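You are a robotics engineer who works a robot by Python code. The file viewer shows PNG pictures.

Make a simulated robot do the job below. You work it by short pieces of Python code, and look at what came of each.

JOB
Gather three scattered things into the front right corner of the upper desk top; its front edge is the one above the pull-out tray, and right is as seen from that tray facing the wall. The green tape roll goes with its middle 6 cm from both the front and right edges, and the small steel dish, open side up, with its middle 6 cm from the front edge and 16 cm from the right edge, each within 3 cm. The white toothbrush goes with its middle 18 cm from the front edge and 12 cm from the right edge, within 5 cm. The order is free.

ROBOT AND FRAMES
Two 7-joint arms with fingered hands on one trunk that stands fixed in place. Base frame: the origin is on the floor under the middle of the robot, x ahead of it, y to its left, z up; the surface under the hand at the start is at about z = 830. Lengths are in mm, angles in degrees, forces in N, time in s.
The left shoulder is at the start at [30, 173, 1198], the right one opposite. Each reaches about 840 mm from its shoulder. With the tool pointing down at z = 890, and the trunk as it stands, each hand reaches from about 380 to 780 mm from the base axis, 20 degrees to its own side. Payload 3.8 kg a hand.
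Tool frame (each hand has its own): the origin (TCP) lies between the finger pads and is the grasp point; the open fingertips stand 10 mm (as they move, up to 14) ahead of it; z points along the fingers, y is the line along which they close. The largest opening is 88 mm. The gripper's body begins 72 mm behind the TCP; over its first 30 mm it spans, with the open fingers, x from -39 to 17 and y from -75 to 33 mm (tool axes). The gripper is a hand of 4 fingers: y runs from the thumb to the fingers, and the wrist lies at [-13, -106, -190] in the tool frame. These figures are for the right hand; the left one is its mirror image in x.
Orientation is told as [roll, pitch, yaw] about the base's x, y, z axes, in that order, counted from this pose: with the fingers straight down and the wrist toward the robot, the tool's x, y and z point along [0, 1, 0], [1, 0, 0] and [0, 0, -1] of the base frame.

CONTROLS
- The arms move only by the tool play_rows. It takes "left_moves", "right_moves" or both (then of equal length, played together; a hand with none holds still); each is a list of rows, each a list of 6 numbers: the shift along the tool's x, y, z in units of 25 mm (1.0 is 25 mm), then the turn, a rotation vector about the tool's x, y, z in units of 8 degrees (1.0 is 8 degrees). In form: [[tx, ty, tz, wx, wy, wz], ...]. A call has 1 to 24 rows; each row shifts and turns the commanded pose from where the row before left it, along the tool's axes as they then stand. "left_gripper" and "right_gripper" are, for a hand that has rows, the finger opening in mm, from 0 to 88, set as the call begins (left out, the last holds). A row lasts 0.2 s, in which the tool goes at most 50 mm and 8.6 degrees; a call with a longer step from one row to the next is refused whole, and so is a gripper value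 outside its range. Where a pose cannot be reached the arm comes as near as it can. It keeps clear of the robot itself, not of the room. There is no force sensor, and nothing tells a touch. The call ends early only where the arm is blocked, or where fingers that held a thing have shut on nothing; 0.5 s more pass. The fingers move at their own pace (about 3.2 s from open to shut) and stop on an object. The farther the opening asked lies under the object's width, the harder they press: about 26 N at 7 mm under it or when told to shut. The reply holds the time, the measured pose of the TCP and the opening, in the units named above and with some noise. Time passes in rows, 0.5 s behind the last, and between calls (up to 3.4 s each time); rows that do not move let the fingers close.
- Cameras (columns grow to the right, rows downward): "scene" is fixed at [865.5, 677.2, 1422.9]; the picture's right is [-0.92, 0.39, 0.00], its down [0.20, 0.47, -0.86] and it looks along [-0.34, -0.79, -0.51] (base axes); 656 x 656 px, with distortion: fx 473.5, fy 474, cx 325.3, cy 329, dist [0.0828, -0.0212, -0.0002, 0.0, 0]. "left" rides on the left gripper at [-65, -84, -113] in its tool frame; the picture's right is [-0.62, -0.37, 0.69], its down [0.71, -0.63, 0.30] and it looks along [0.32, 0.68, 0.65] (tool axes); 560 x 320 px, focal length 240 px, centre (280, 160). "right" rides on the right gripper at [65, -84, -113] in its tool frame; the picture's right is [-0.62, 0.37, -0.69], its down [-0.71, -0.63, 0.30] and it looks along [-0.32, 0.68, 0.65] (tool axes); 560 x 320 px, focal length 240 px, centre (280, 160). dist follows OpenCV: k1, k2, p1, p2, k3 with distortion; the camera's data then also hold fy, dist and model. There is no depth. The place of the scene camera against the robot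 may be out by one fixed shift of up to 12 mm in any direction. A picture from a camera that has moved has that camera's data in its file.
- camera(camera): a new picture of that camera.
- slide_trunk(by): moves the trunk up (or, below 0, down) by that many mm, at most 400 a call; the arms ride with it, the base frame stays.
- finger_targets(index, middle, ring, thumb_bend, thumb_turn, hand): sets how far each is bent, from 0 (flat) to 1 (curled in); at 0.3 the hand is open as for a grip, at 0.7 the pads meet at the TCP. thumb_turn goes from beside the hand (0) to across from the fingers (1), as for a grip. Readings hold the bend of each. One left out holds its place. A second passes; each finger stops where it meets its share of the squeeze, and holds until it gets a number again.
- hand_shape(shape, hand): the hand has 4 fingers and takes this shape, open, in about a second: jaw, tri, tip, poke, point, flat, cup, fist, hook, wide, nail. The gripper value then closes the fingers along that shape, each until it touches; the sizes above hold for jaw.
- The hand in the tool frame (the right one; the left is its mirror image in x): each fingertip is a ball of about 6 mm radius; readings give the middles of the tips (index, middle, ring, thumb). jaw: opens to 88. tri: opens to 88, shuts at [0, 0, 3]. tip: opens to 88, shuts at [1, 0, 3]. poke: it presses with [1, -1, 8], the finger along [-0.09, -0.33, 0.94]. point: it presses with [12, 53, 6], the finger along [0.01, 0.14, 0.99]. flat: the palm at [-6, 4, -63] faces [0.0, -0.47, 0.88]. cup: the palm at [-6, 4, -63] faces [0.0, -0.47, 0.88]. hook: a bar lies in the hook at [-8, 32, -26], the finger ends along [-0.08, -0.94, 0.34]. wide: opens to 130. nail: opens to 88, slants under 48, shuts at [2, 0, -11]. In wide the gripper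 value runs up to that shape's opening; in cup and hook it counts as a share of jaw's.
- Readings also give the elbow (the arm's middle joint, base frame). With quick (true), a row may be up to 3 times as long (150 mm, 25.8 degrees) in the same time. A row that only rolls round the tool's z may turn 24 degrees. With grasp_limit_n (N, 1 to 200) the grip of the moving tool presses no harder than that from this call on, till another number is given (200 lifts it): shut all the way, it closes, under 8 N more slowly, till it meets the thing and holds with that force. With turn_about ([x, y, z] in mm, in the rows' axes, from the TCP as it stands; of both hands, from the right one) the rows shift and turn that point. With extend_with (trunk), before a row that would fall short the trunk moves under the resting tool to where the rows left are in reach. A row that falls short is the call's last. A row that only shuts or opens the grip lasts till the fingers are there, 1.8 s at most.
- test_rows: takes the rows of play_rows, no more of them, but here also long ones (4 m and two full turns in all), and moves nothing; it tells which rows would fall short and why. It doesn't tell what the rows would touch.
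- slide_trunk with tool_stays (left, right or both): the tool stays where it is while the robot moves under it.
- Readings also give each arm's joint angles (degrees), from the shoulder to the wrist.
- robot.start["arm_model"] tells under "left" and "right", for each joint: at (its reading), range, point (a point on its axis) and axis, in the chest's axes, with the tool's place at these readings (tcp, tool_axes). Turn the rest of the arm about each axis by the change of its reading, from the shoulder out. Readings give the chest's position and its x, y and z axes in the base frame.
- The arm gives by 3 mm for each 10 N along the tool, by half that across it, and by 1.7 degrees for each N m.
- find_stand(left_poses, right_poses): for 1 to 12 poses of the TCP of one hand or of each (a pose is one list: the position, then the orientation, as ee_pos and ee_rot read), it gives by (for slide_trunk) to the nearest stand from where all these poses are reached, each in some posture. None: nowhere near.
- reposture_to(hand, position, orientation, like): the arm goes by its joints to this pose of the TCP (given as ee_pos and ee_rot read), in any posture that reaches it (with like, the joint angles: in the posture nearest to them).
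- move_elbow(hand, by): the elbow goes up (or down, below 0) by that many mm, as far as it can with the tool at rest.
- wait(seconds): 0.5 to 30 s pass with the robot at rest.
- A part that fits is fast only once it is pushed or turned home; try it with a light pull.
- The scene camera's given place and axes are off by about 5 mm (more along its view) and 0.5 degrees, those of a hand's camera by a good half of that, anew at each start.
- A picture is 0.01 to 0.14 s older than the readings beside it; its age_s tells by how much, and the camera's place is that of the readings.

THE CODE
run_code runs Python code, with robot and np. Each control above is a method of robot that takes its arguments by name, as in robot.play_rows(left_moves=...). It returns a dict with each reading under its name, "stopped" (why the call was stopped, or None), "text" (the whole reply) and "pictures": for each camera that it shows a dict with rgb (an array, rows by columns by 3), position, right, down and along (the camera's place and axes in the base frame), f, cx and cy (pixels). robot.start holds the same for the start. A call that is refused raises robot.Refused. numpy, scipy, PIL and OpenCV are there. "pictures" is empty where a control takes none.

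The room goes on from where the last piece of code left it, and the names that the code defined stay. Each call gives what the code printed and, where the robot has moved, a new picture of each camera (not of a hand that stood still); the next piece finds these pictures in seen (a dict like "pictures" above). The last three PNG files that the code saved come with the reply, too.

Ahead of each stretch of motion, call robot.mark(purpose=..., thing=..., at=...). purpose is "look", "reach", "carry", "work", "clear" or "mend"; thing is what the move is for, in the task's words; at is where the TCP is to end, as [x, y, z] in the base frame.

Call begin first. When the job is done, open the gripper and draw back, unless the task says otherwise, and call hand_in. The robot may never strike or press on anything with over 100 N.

Request:
begin()

```text
The code runs in /workdir/runs/start0.
time: 0.0
left_ee_pos: [493.5, 45.7, 1058.7]
left_ee_rot: [0.0, -0.1, 0.1]
left_finger_gap: 87.6
left_shape: jaw
left_bend: [0.3, 0.3, 0.3, 0.3, 0.97]
left_fingertips: [[-5.4, 48.2, 2.2], [9.6, 50.1, 2.6], [22.7, 50.7, 0.6], [0.0, -50.1, 0.8]]
left_joint angles: [-57.2, 43.8, -48.1, 118.3, 17.7, 0.1, 2.1]
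left_elbow: [180.5, 69.7, 1464.3]
right_ee_pos: [379.9, -400.8, 1013.3]
right_ee_rot: [0.0, 0.2, -0.2]
right_finger_gap: 87.6
right_shape: jaw
right_bend: [0.3, 0.3, 0.3, 0.3, 0.97]
right_fingertips: [[4.6, 49.2, 2.4], [-8.1, 49.7, 3.1], [-23.2, 49.1, 0.0], [0.3, -49.9, 1.0]]
right_joint angles: [62.6, 16.7, 22.6, 126.8, -71.5, -6.2, 23.6]
right_elbow: [99.5, -374.7, 1442.0]
trunk travel left (down, up): [-205.0, 385.0]
chest position: [0.4, 0.1, 1196.6]
chest axes: [[1.0, -0.0004, -0.0002], [0.0004, 1.0, 0.0001], [0.0002, -0.0001, 1.0]]
at 0 s; pictures: scene, right, left
```

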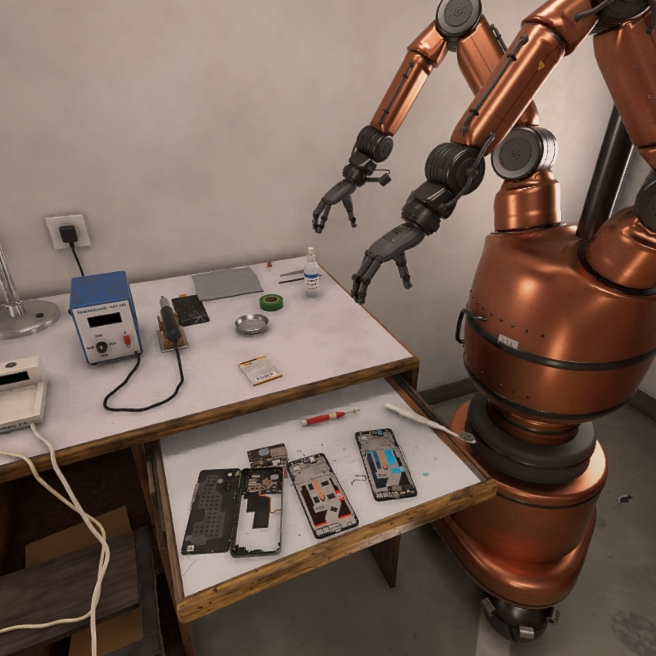

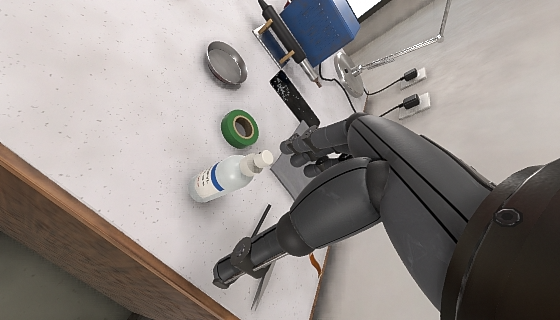

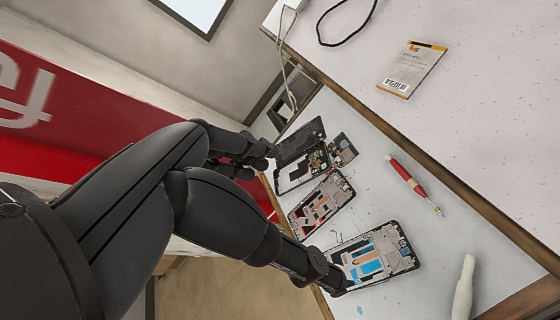

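```python
from PIL import Image
import cv2
S=robot.start
print(S.keys())
for k,v in S['pictures'].items():
    print(k,{a:(b if a!='rgb' else b.shape) for a,b in v.items()})
print(S['arm_model'])
print(S['text'])
P=S['pictures']
def save(p,name,box=None,s=2):
    im=Image.fromarray(p['rgb'])
    if box: im=im.crop(box)
    im=im.resize((int(im.width*s),int(im.height*s)),Image.BICUBIC); im.save(name)
save(P['scene'],'scene.png',(180,230,520,560),4)
save(P['left'],'left.png',None,3)
save(P['right'],'right.png',None,3)
```

```text
dict_keys(['stopped', 'text', 'time', 'left_ee_pos', 'left_ee_rot', 'left_finger_gap', 'left_shape', 'left_bend', 'left_fingertips', 'left_joint angles', 'left_elbow', 'right_ee_pos', 'right_ee_rot', 'right_finger_gap', 'right_shape', 'right_bend', 'right_fingertips', 'right_joint angles', 'right_elbow', 'trunk travel left (down, up)', 'chest position', 'chest axes', 'pictures', 'arm_model'])
scene {'position': array([ 865.5,  677.2, 1422.9]), 'right': array([-0.9187,  0.3949,  0.    ]), 'down': array([ 0.2028,  0.4717, -0.8581]), 'along': array([-0.3389, -0.7884, -0.5135]), 'f': 473.5, 'cx': 325.3, 'cy': 329.0, 'fy': 474.0, 'dist': array([ 0.0828, -0.0212, -0.0002,  0.    ,  0.    ]), 'model': 'radial', 'age_s': 0.095, 'rgb': (656, 656, 3)}
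right {'position': array([ 296.3, -336.8, 1125.3]), 'right': array([ 0.3683, -0.6191,  0.6937]), 'down': array([-0.6302, -0.7147, -0.3034]), 'along': array([ 0.6836, -0.3254, -0.6533]), 'f': 239.6, 'cx': 280.0, 'cy': 160.0, 'age_s': 0.106, 'rgb': (320, 560, 3)}
left {'position': array([ 410.7,  -18.6, 1171.6]), 'right': array([-0.3693, -0.6192, -0.693 ]), 'down': array([-0.6294,  0.7153, -0.3037]), 'along': array([ 0.6838,  0.3239, -0.6538]), 'f': 239.6, 'cx': 280.0, 'cy': 160.0, 'age_s': 0.1, 'rgb': (320, 560, 3)}
{'left': {'at': [-57.22, 43.77, -48.09, 118.27, 17.73, 0.14, 2.09], 'range': [[-129.0, 129.0], [-84.0, 118.0], [-147.0, 147.0], [2.0, 147.0], [-164.0, 164.0], [-115.0, 115.0], [-172.0, 172.0]], 'point': [[29.8, 119.4, -148.3], [29.7, 173.6, 0.2], [65.9, 144.7, 85.2], [181.9, 71.6, 267.9], [266.0, 59.6, 212.2], [388.2, 59.5, 50.9], [430.4, 59.4, -5.0]], 'axis': [[-0.0002, 0.343, 0.9393], [0.8408, 0.5085, -0.1855], [-0.3743, 0.2986, -0.878], [0.2706, 0.9407, 0.2046], [-0.604, 0.0004, 0.797], [0.0295, 0.9993, 0.0218], [-0.602, 0.0003, 0.7985]], 'slides': [False, False, False, False, False, False, False], 'tcp': [494.2, 46.8, -138.9], 'tool_axes': [[0.0003, 1.0, -0.0002], [1.0, -0.0003, 0.0002], [0.0002, -0.0002, -1.0]]}, 'right': {'at': [62.6, 16.7, 22.63, 126.84, -71.45, -6.17, 23.6], 'range': [[-129.0, 129.0], [-84.0, 118.0], [-147.0, 147.0], [2.0, 147.0], [-164.0, 164.0], [-115.0, 115.0], [-172.0, 172.0]], 'point': [[29.8, -119.1, -148.3], [29.7, -173.3, 0.3], [42.5, -228.2, 78.9], [98.9, -373.4, 246.0], [168.1, -403.9, 178.1], [273.3, -412.8, 5.5], [315.5, -412.8, -50.4]], 'axis': [[0.0002, 0.3428, -0.9394], [0.8878, 0.4324, 0.158], [0.132, -0.5679, 0.8124], [0.6497, 0.6686, 0.3618], [0.52, -0.0437, -0.853], [-0.319, 0.9165, -0.2415], [0.6022, -0.0007, -0.7984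]], 'slides': [False, False, False, False, False, False, False], 'tcp': [379.3, -400.3, -184.3], 'tool_axes': [[0.0007, 1.0, -0.0004], [1.0, -0.0007, 0.0005], [0.0005, -0.0004, -1.0]]}}
time: 0.0
left_ee_pos: [493.5, 45.7, 1058.7]
left_ee_rot: [0.0, -0.1, 0.1]
left_finger_gap: 87.6
left_shape: jaw
left_bend: [0.3, 0.3, 0.3, 0.3, 0.97]
left_fingertips: [[-5.4, 48.2, 2.2], [9.6, 50.1, 2.6], [22.7, 50.7, 0.6], [0.0, -50.1, 0.8]]
left_joint angles: [-57.2, 43.8, -48.1, 118.3, 17.7, 0.1, 2.1]
left_elbow: [180.5, 69.7, 1464.3]
right_ee_pos: [379.9, -400.8, 1013.3]
right_ee_rot: [0.0, 0.2, -0.2]
right_finger_gap: 87.6
right_shape: jaw
right_bend: [0.3, 0.3, 0.3, 0.3, 0.97]
right_fingertips: [[4.6, 49.2, 2.4], [-8.1, 49.7, 3.1], [-23.2, 49.1, 0.0], [0.3, -49.9, 1.0]]
right_joint angles: [62.6, 16.7, 22.6, 126.8, -71.5, -6.2, 23.6]
right_elbow: [99.5, -374.7, 1442.0]
trunk travel left (down, up): [-205.0, 385.0]
chest position: [0.4, 0.1, 1196.6]
chest axes: [[1.0, -0.0004, -0.0002], [0.0004, 1.0, 0.0001], [0.0002, -0.0001, 1.0]]
at 0 s; pictures: scene.png, left.png, right.png
```

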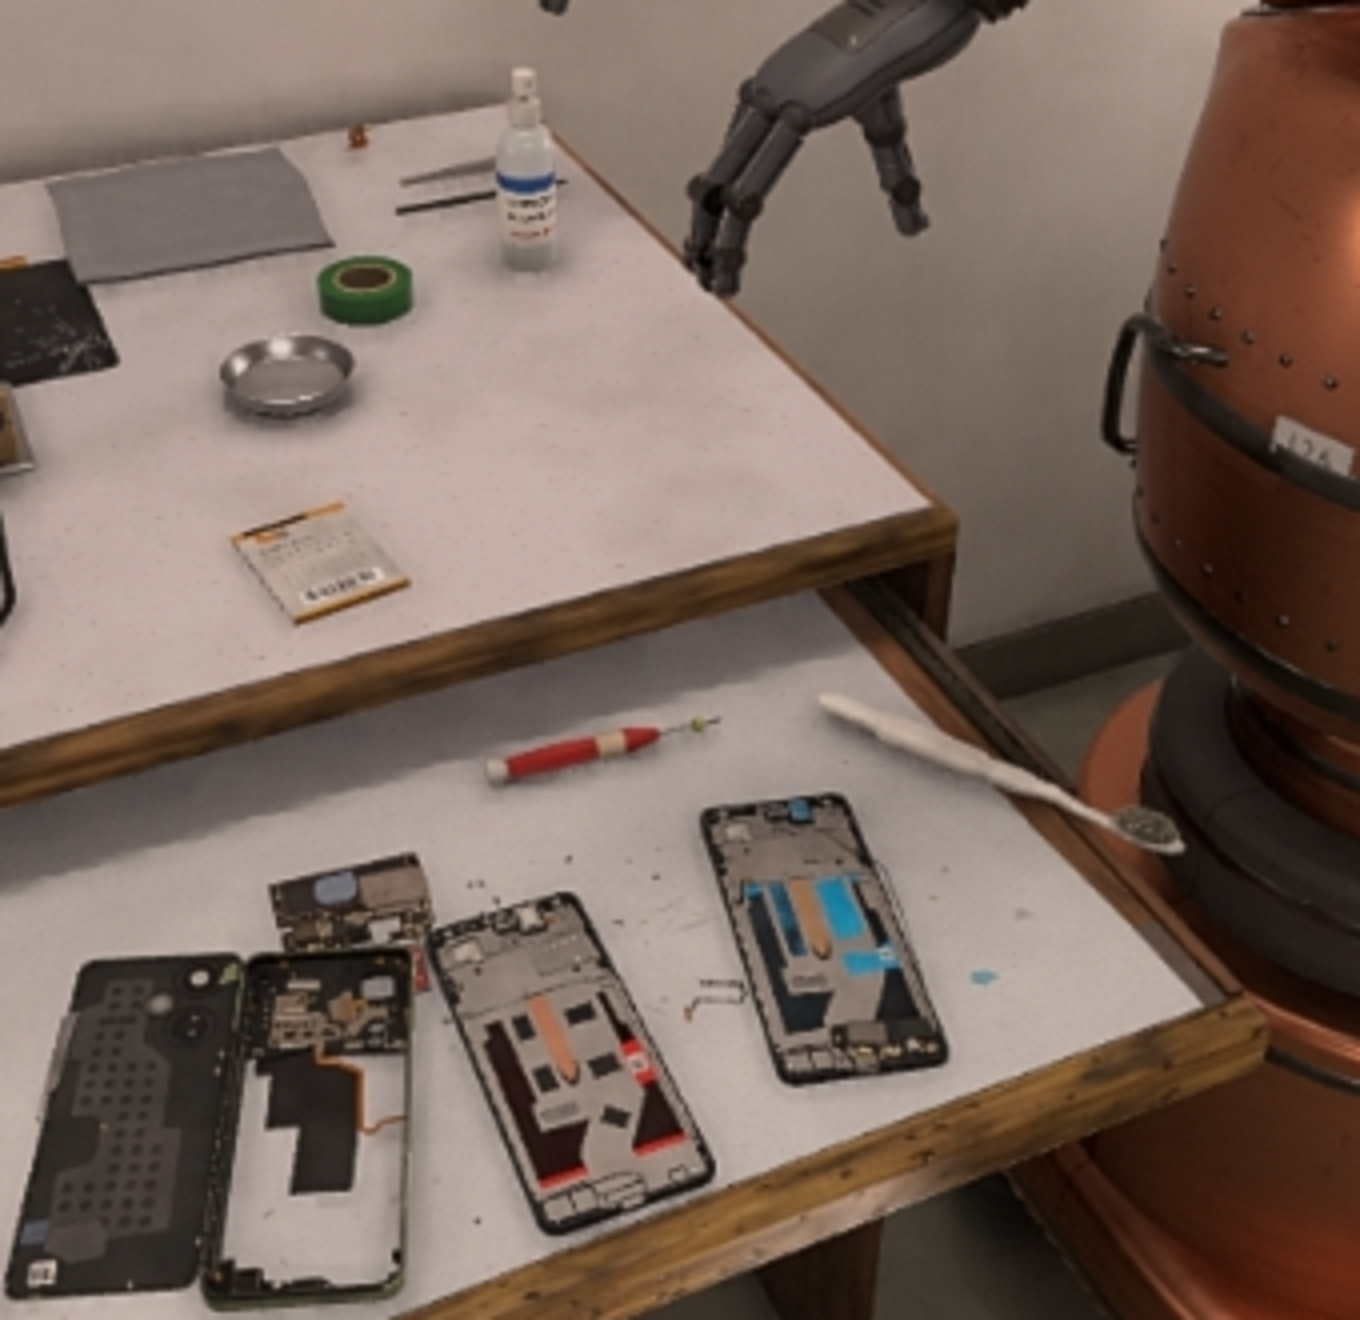

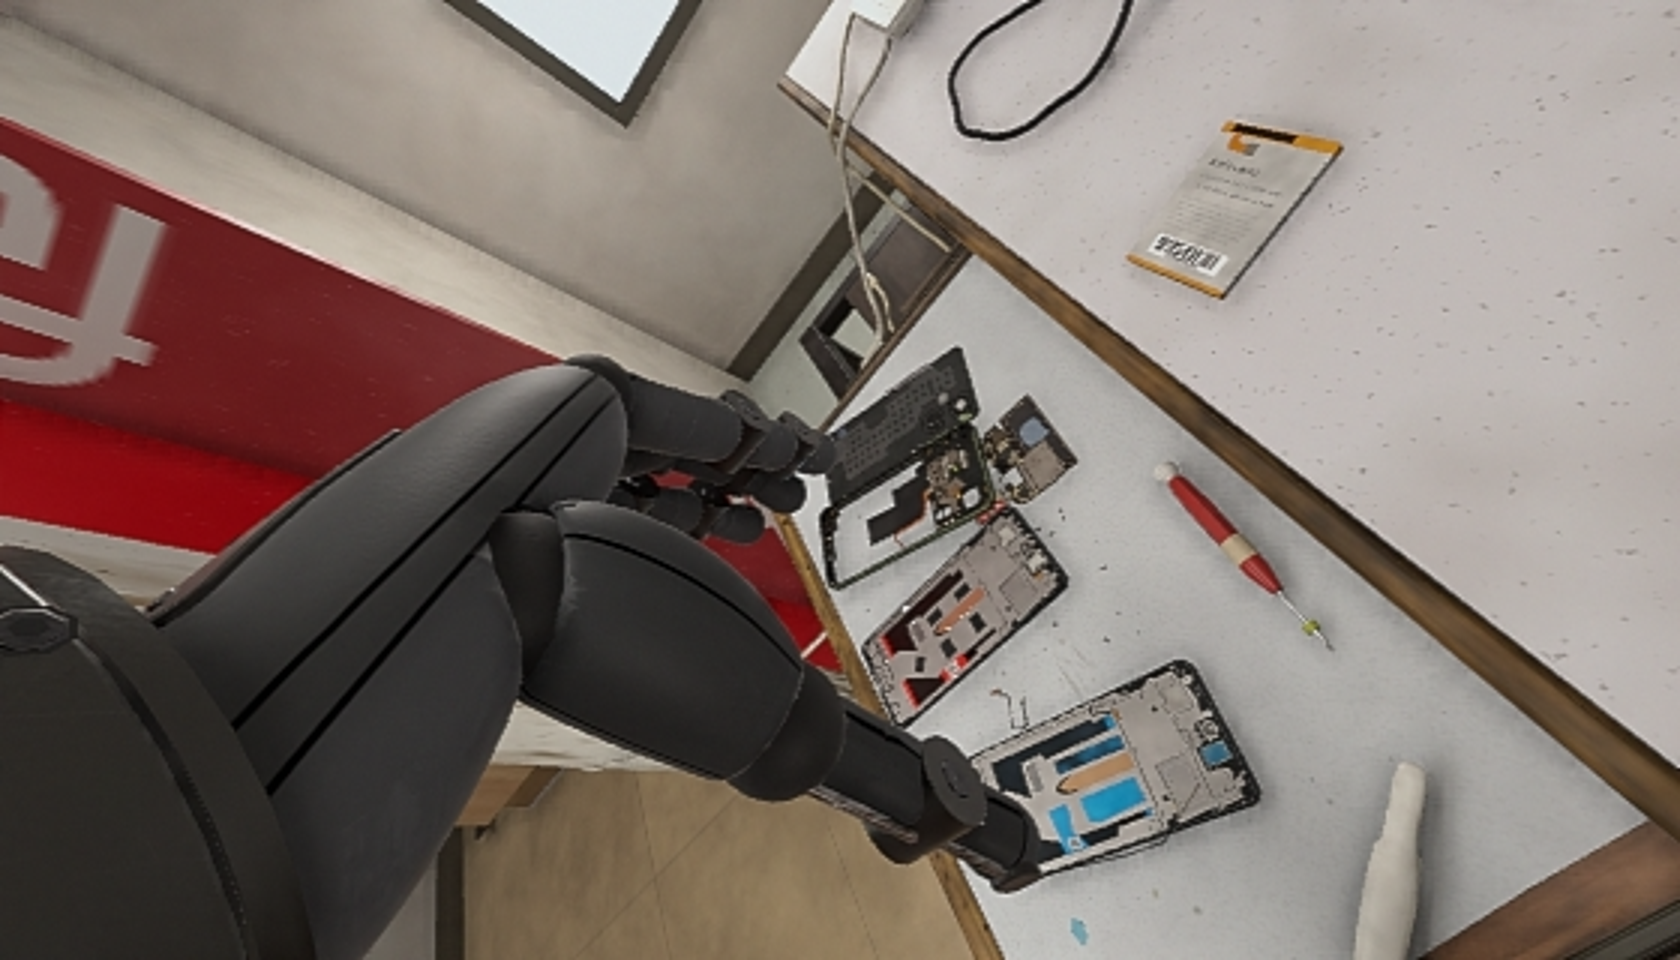

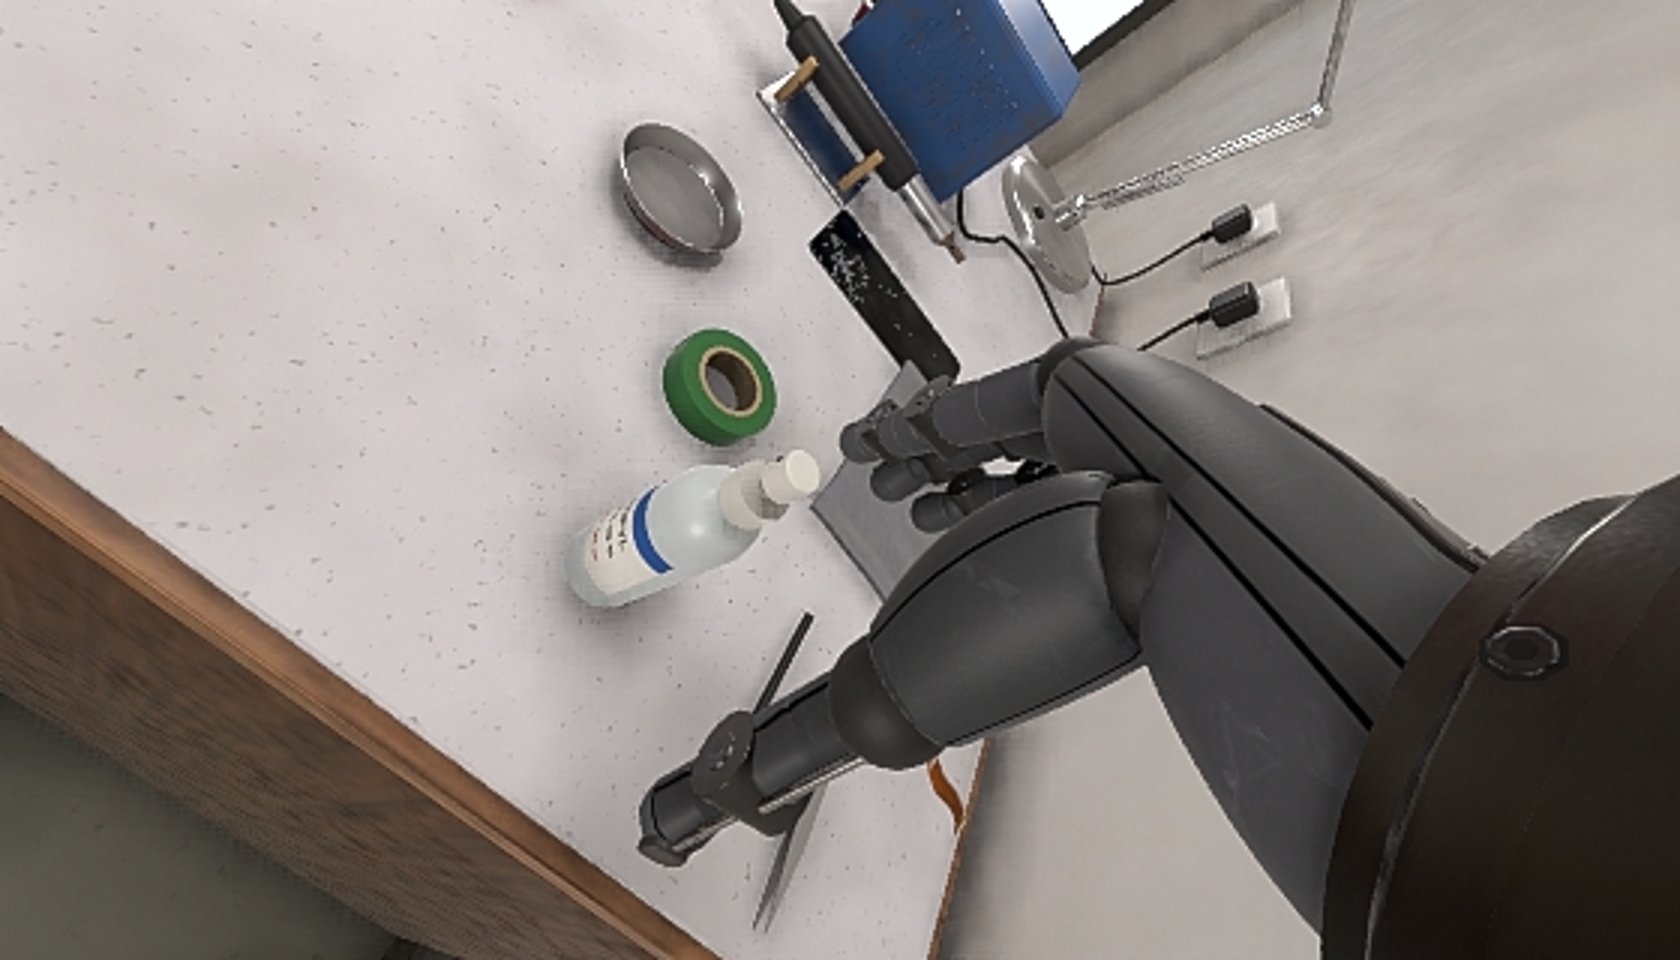

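```python
from scipy.spatial.transform import Rotation as Rot
def ray(p,u,v):
    fx=p['f']; fy=p.get('fy',fx)
    if 'dist' in p:
        K=np.array([[fx,0,p['cx']],[0,fy,p['cy']],[0,0,1]])
        x,y=cv2.undistortPoints(np.array([[[u,v]]],float),K,np.array(p['dist'],float))[0,0]
    else:
        x=(u-p['cx'])/fx; y=(v-p['cy'])/fy
    d=np.array(p['along'])+x*np.array(p['right'])+y*np.array(p['down'])
    return np.array(p['position'],float), d/np.linalg.norm(d)
def onz(p,u,v,z):
    o,d=ray(p,u,v); return o+d*(z-o[2])/d[2]
def proj(p,X):
    X=np.atleast_2d(np.array(X,float))-p['position']
    z=X@p['along']; x=X@p['right']/z; y=X@p['down']/z
    if 'dist' in p:
        k1,k2,p1,p2,k3=p['dist']; r2=x*x+y*y; c=1+k1*r2+k2*r2**2+k3*r2**3
        x,y=x*c+2*p1*x*y+p2*(r2+2*x*x), y*c+p1*(r2+2*y*y)+2*p2*x*y
    return np.c_[p['cx']+p['f']*x,p['cy']+p.get('fy',p['f'])*y]
def tri(*obs):
    A=np.zeros((3,3));b=np.zeros(3);R=[]
    for p,u,v in obs:
        o,d=ray(p,u,v);M=np.eye(3)-np.outer(d,d);A+=M;b+=M@o;R.append((o,M))
    X=np.linalg.solve(A,b)
    return X.round(1),[round(float(np.linalg.norm(M@(X-o))),1) for o,M in R]
np.set_printoptions(suppress=True,precision=1)
sc,L0,R0=P['scene'],P['left'],P['right']
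s4=lambda u,v:(sc,180+u/4-0.5,230+v/4-0.5)
l3=lambda u,v:(L0,u/3-0.5,v/3-0.5)
r3=lambda u,v:(R0,u/3-0.5,v/3-0.5)
print('tape top',tri(s4(365,276),r3(731,380)))
print('dish rim',tri(s4(287,368),r3(681,188)))
print('bottle top',tri(s4(523,72),r3(802,470)))
print('battery c',tri(s4(298,621),l3(1128,258)),tri(s4(409,582),l3(1222,297)),tri(s4(341,503),l3(1343,146)),tri(s4(232,539),l3(1227,122)))
print('screwdriver end',tri(s4(496,770),l3(1166,472)),tri(s4(699,724),l3(1311,628)))
print('toothbrush end',tri(s4(822,701),l3(1411,765)))
print('phone blue',tri(s4(798,809),l3(1214,753)))
print('blue spot',tri(s4(985,977),l3(1079,931)))
print('spudger end',tri(s4(398,211),r3(809,615)))
print('cloth corner',tri(s4(333,244),r3(812,508)))
```

```text
tape top (array([ 562.5, -385. ,  859.1]), [0.4, 0.4])
dish rim (array([ 638.9, -296. ,  854. ]), [1.6, 1.6])
bottle top (array([ 444.5, -398.7,  975.2]), [0.8, 0.8])
battery c (array([698.4, -75. , 841.5]), [1.5, 1.5]) (array([637.1, -83.4, 841.5]), [1.2, 1.2]) (array([ 648. , -164.2,  842.7]), [0.5, 0.5]) (array([ 710.9, -155.5,  842.6]), [1.1, 1.1])
screwdriver end (array([623.4,  -2.6, 777.1]), [2.8, 2.8]) (array([514.7,   5.3, 775.6]), [3.0, 3.0])
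toothbrush end (array([450.2,  17.7, 778.8]), [3.5, 3.5])
phone blue (array([497.8,  79.4, 774.4]), [3.1, 3.1])
blue spot (array([470.4, 197.7, 767.2]), [4.4, 4.4])
spudger end (array([ 503.4, -498.7,  845.7]), [0.4, 0.4])
cloth corner (array([ 559.5, -470. ,  843. ]), [0.3, 0.3])
at 0 s; pictures: none, as the robot has not moved
```

```python
def avgpic(name,n=6):
    ps=[robot.camera(camera=name)['pictures'][name] for _ in range(n)]
    p=dict(ps[0]); p['rgb']=np.mean([q['rgb'].astype(float) for q in ps],0).round().astype(np.uint8)
    for k in('position','right','down','along'): p[k]=np.mean([q[k] for q in ps],0)
    return p
sc=avgpic('scene');L0=avgpic('left');R0=avgpic('right')
from PIL import ImageDraw
def zoom(p,name,box,s,pts=None,step=10,lines=None):
    im=Image.fromarray(p['rgb']).crop(box); im=im.resize((im.width*s,im.height*s),Image.BICUBIC)
    d=ImageDraw.Draw(im)
    f=lambda u,v:((u-box[0]+.5)*s,(v-box[1]+.5)*s)
    for u in range((box[0]//step+1)*step,box[2],step):
        x=f(u,0)[0]; d.line([(x,0),(x,8)],fill='yellow'); d.text((x+2,8),str(u),fill='yellow')
    for v in range((box[1]//step+1)*step,box[3],step):
        y=f(0,v)[1]; d.line([(0,y),(8,y)],fill='yellow'); d.text((10,y-5),str(v),fill='yellow')
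    if pts is not None:
        for u,v in proj(p,pts):
            x,y=f(u,v); d.ellipse([x-2,y-2,x+2,y+2],fill='red')
    if lines is not None:
        for Ln in lines:
            d.line([f(u,v) for u,v in proj(p,Ln)],fill='cyan')
    im.save(name)
R_home=np.array([[0,1,0],[1,0,0],[0,0,-1]],float).T
def Rm(rpy): return Rot.from_euler('xyz',rpy,degrees=True).as_matrix()@R_home
def tips(r,h): return np.array(r[h+'_ee_pos'])+np.array(r[h+'_fingertips'])@Rm(r[h+'_ee_rot']).T
T=np.r_[tips(S,'left'),tips(S,'right')]
zoom(sc,'a.png',(295,180,435,320),8,T)
zoom(sc,'b.png',(370,340,510,510),8)
zoom(sc,'c.png',(220,240,340,350),10)
print(L0['position'],R0['position'])
```

```text
[ 410.7  -18.6 1171.6] [ 296.3 -336.8 1125.3]
at 0 s; pictures: a.png, b.png, c.png
```

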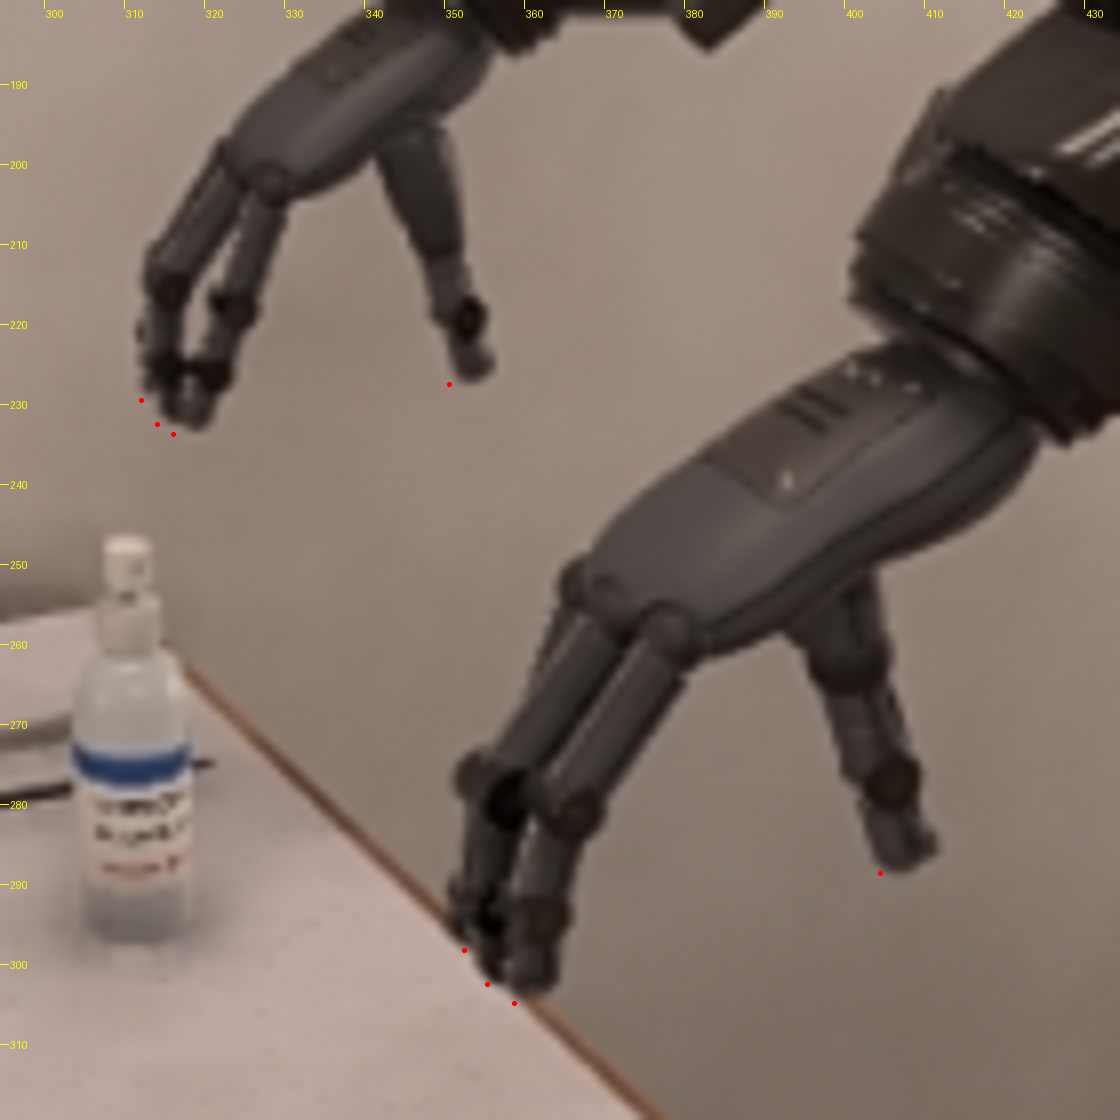

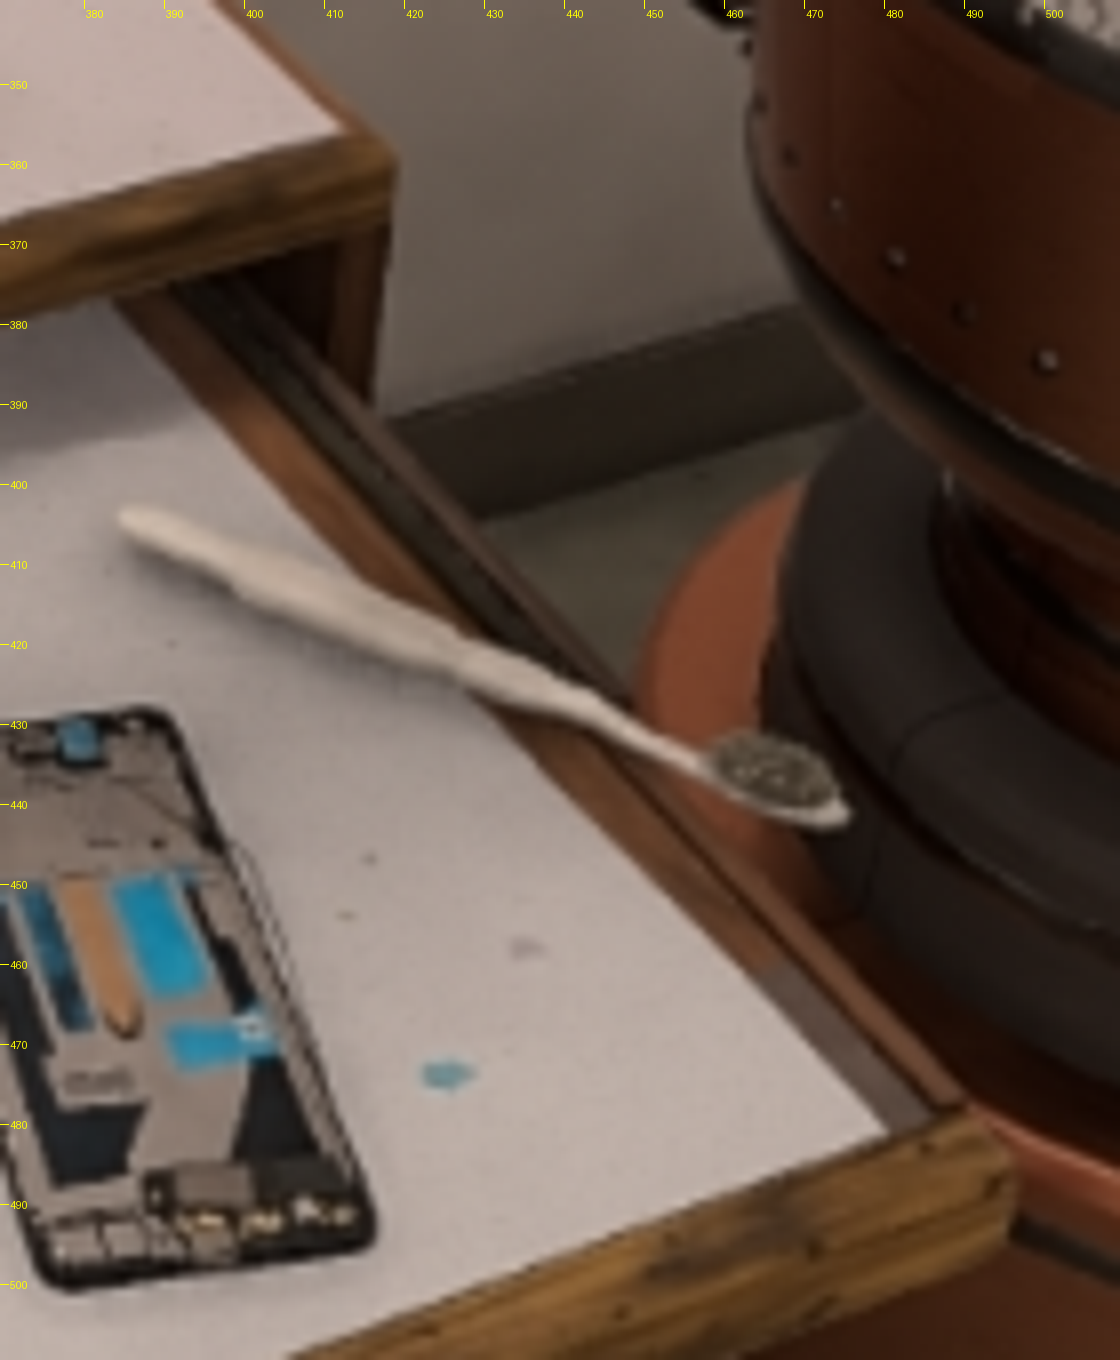

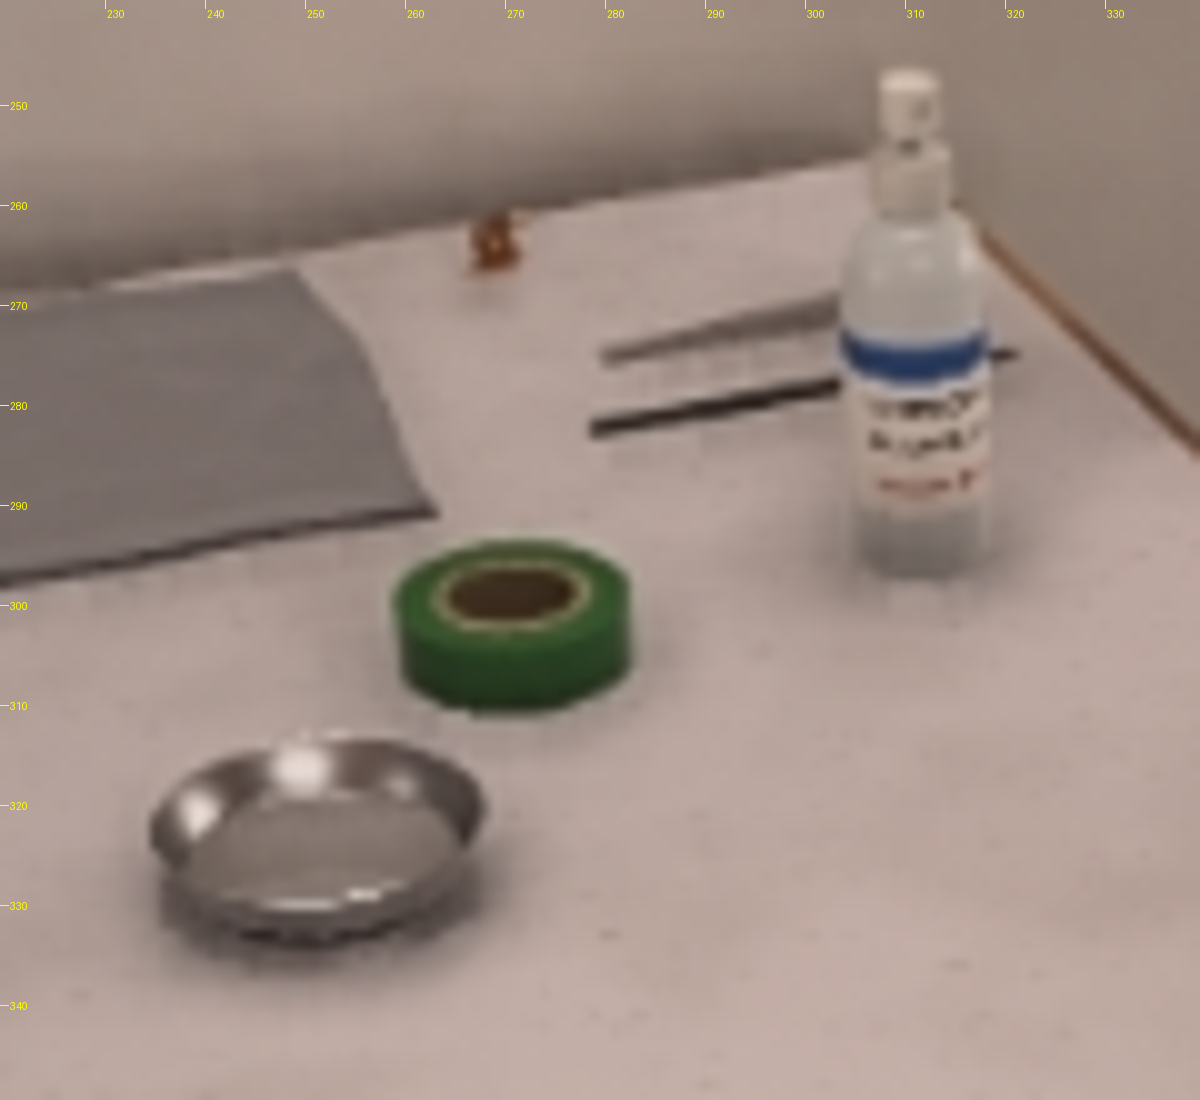

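```python
zoom(L0,'a.png',(225,120,385,320),6,tips(S,'left'))
zoom(R0,'b.png',(180,100,340,320),6,tips(S,'right'))
zoom(L0,'c.png',(340,20,560,320),5)
```

```text
at 0 s; pictures: a.png, b.png, c.png
```

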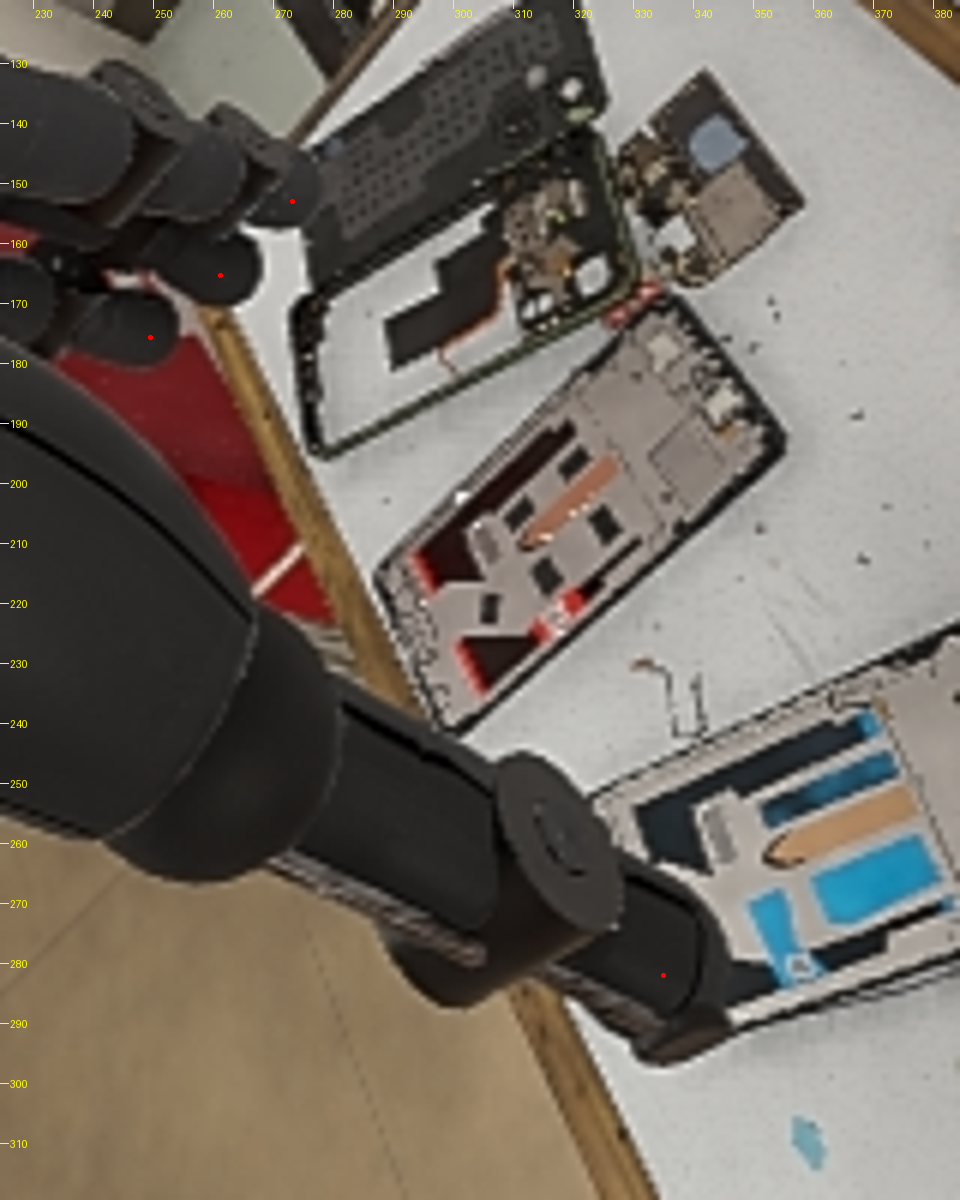

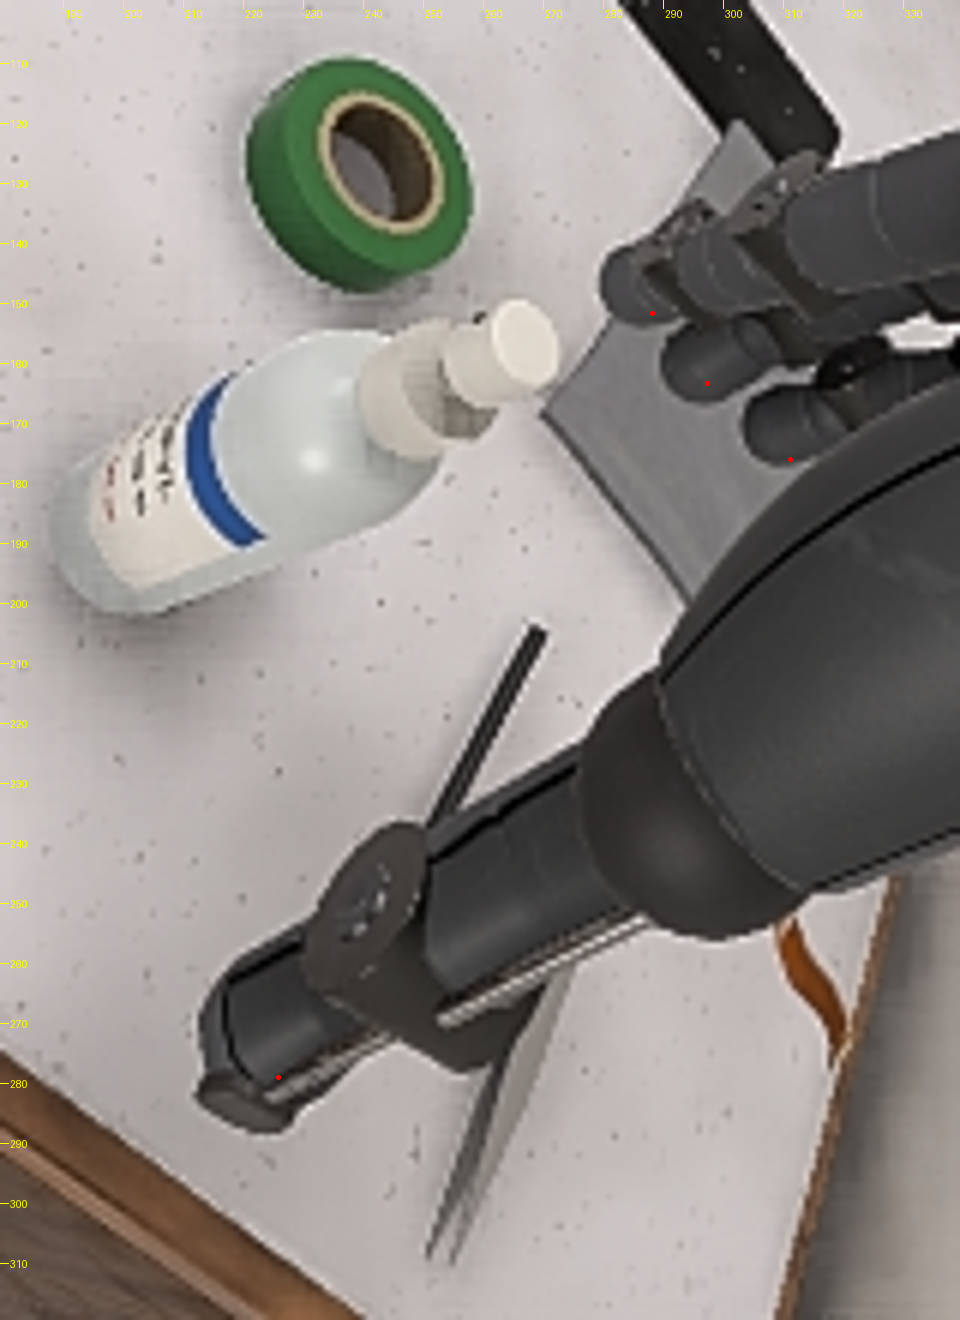

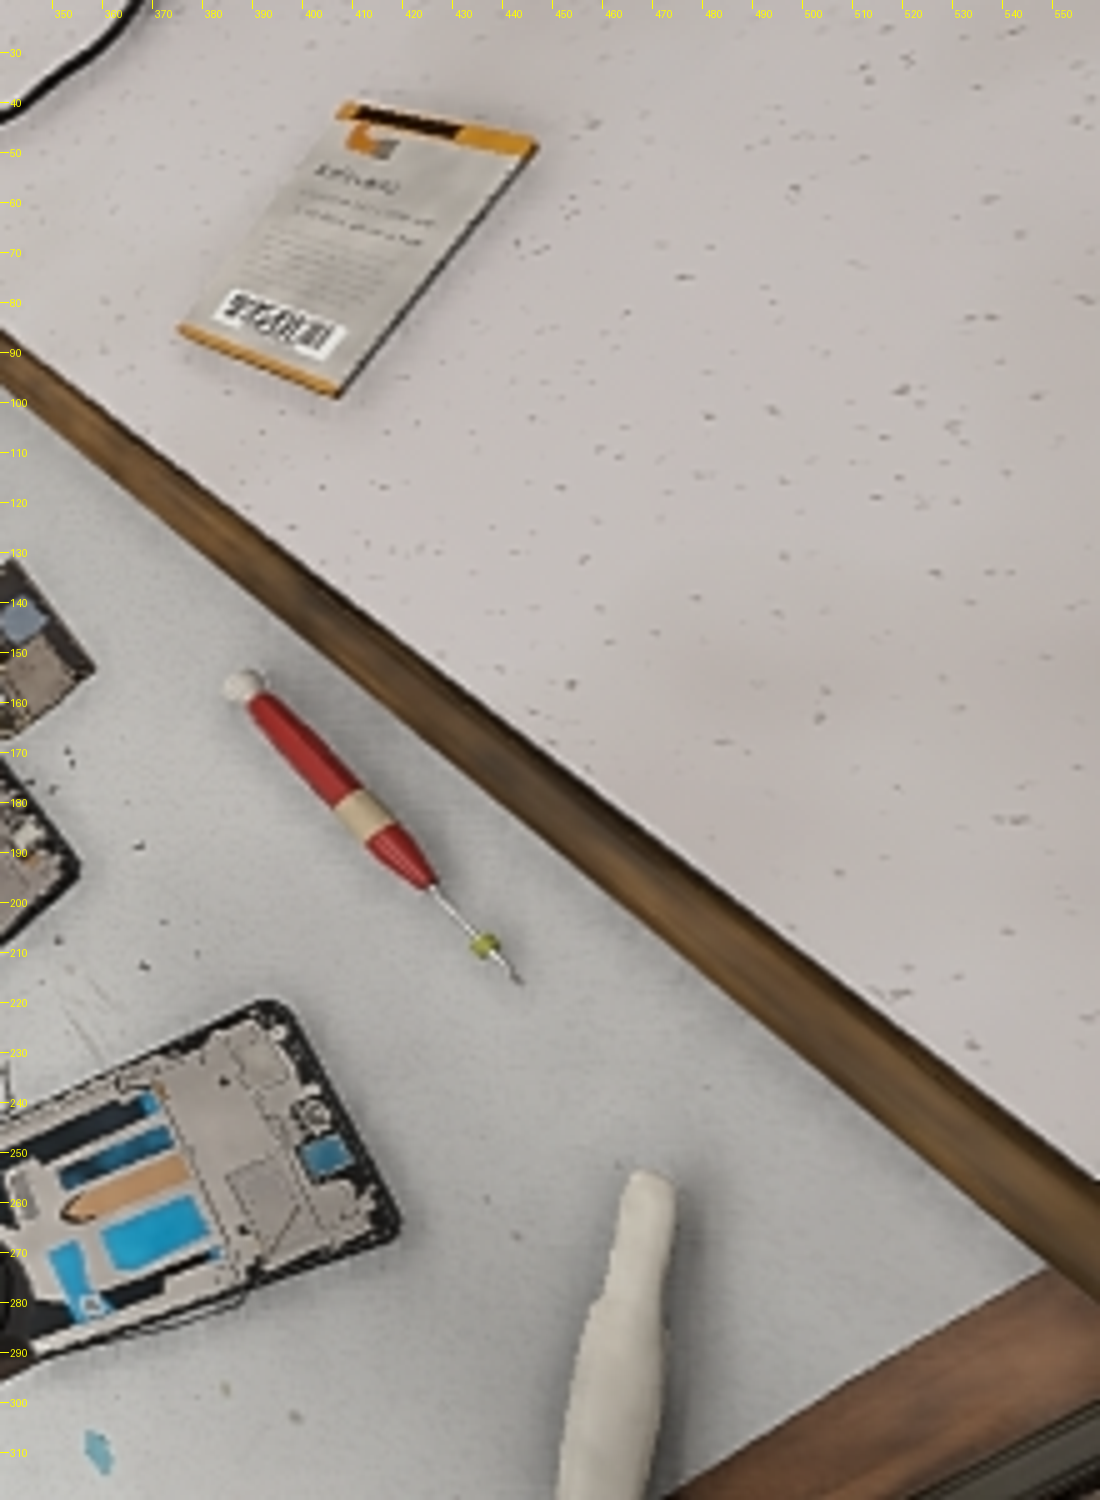

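```python
zoom(sc,'a.png',(230,345,380,460),8)
zoom(sc,'b.png',(170,430,370,565),7)
zoom(R0,'c.png',(190,20,330,160),8)
```

```text
at 0 s; pictures: a.png, b.png, c.png
```

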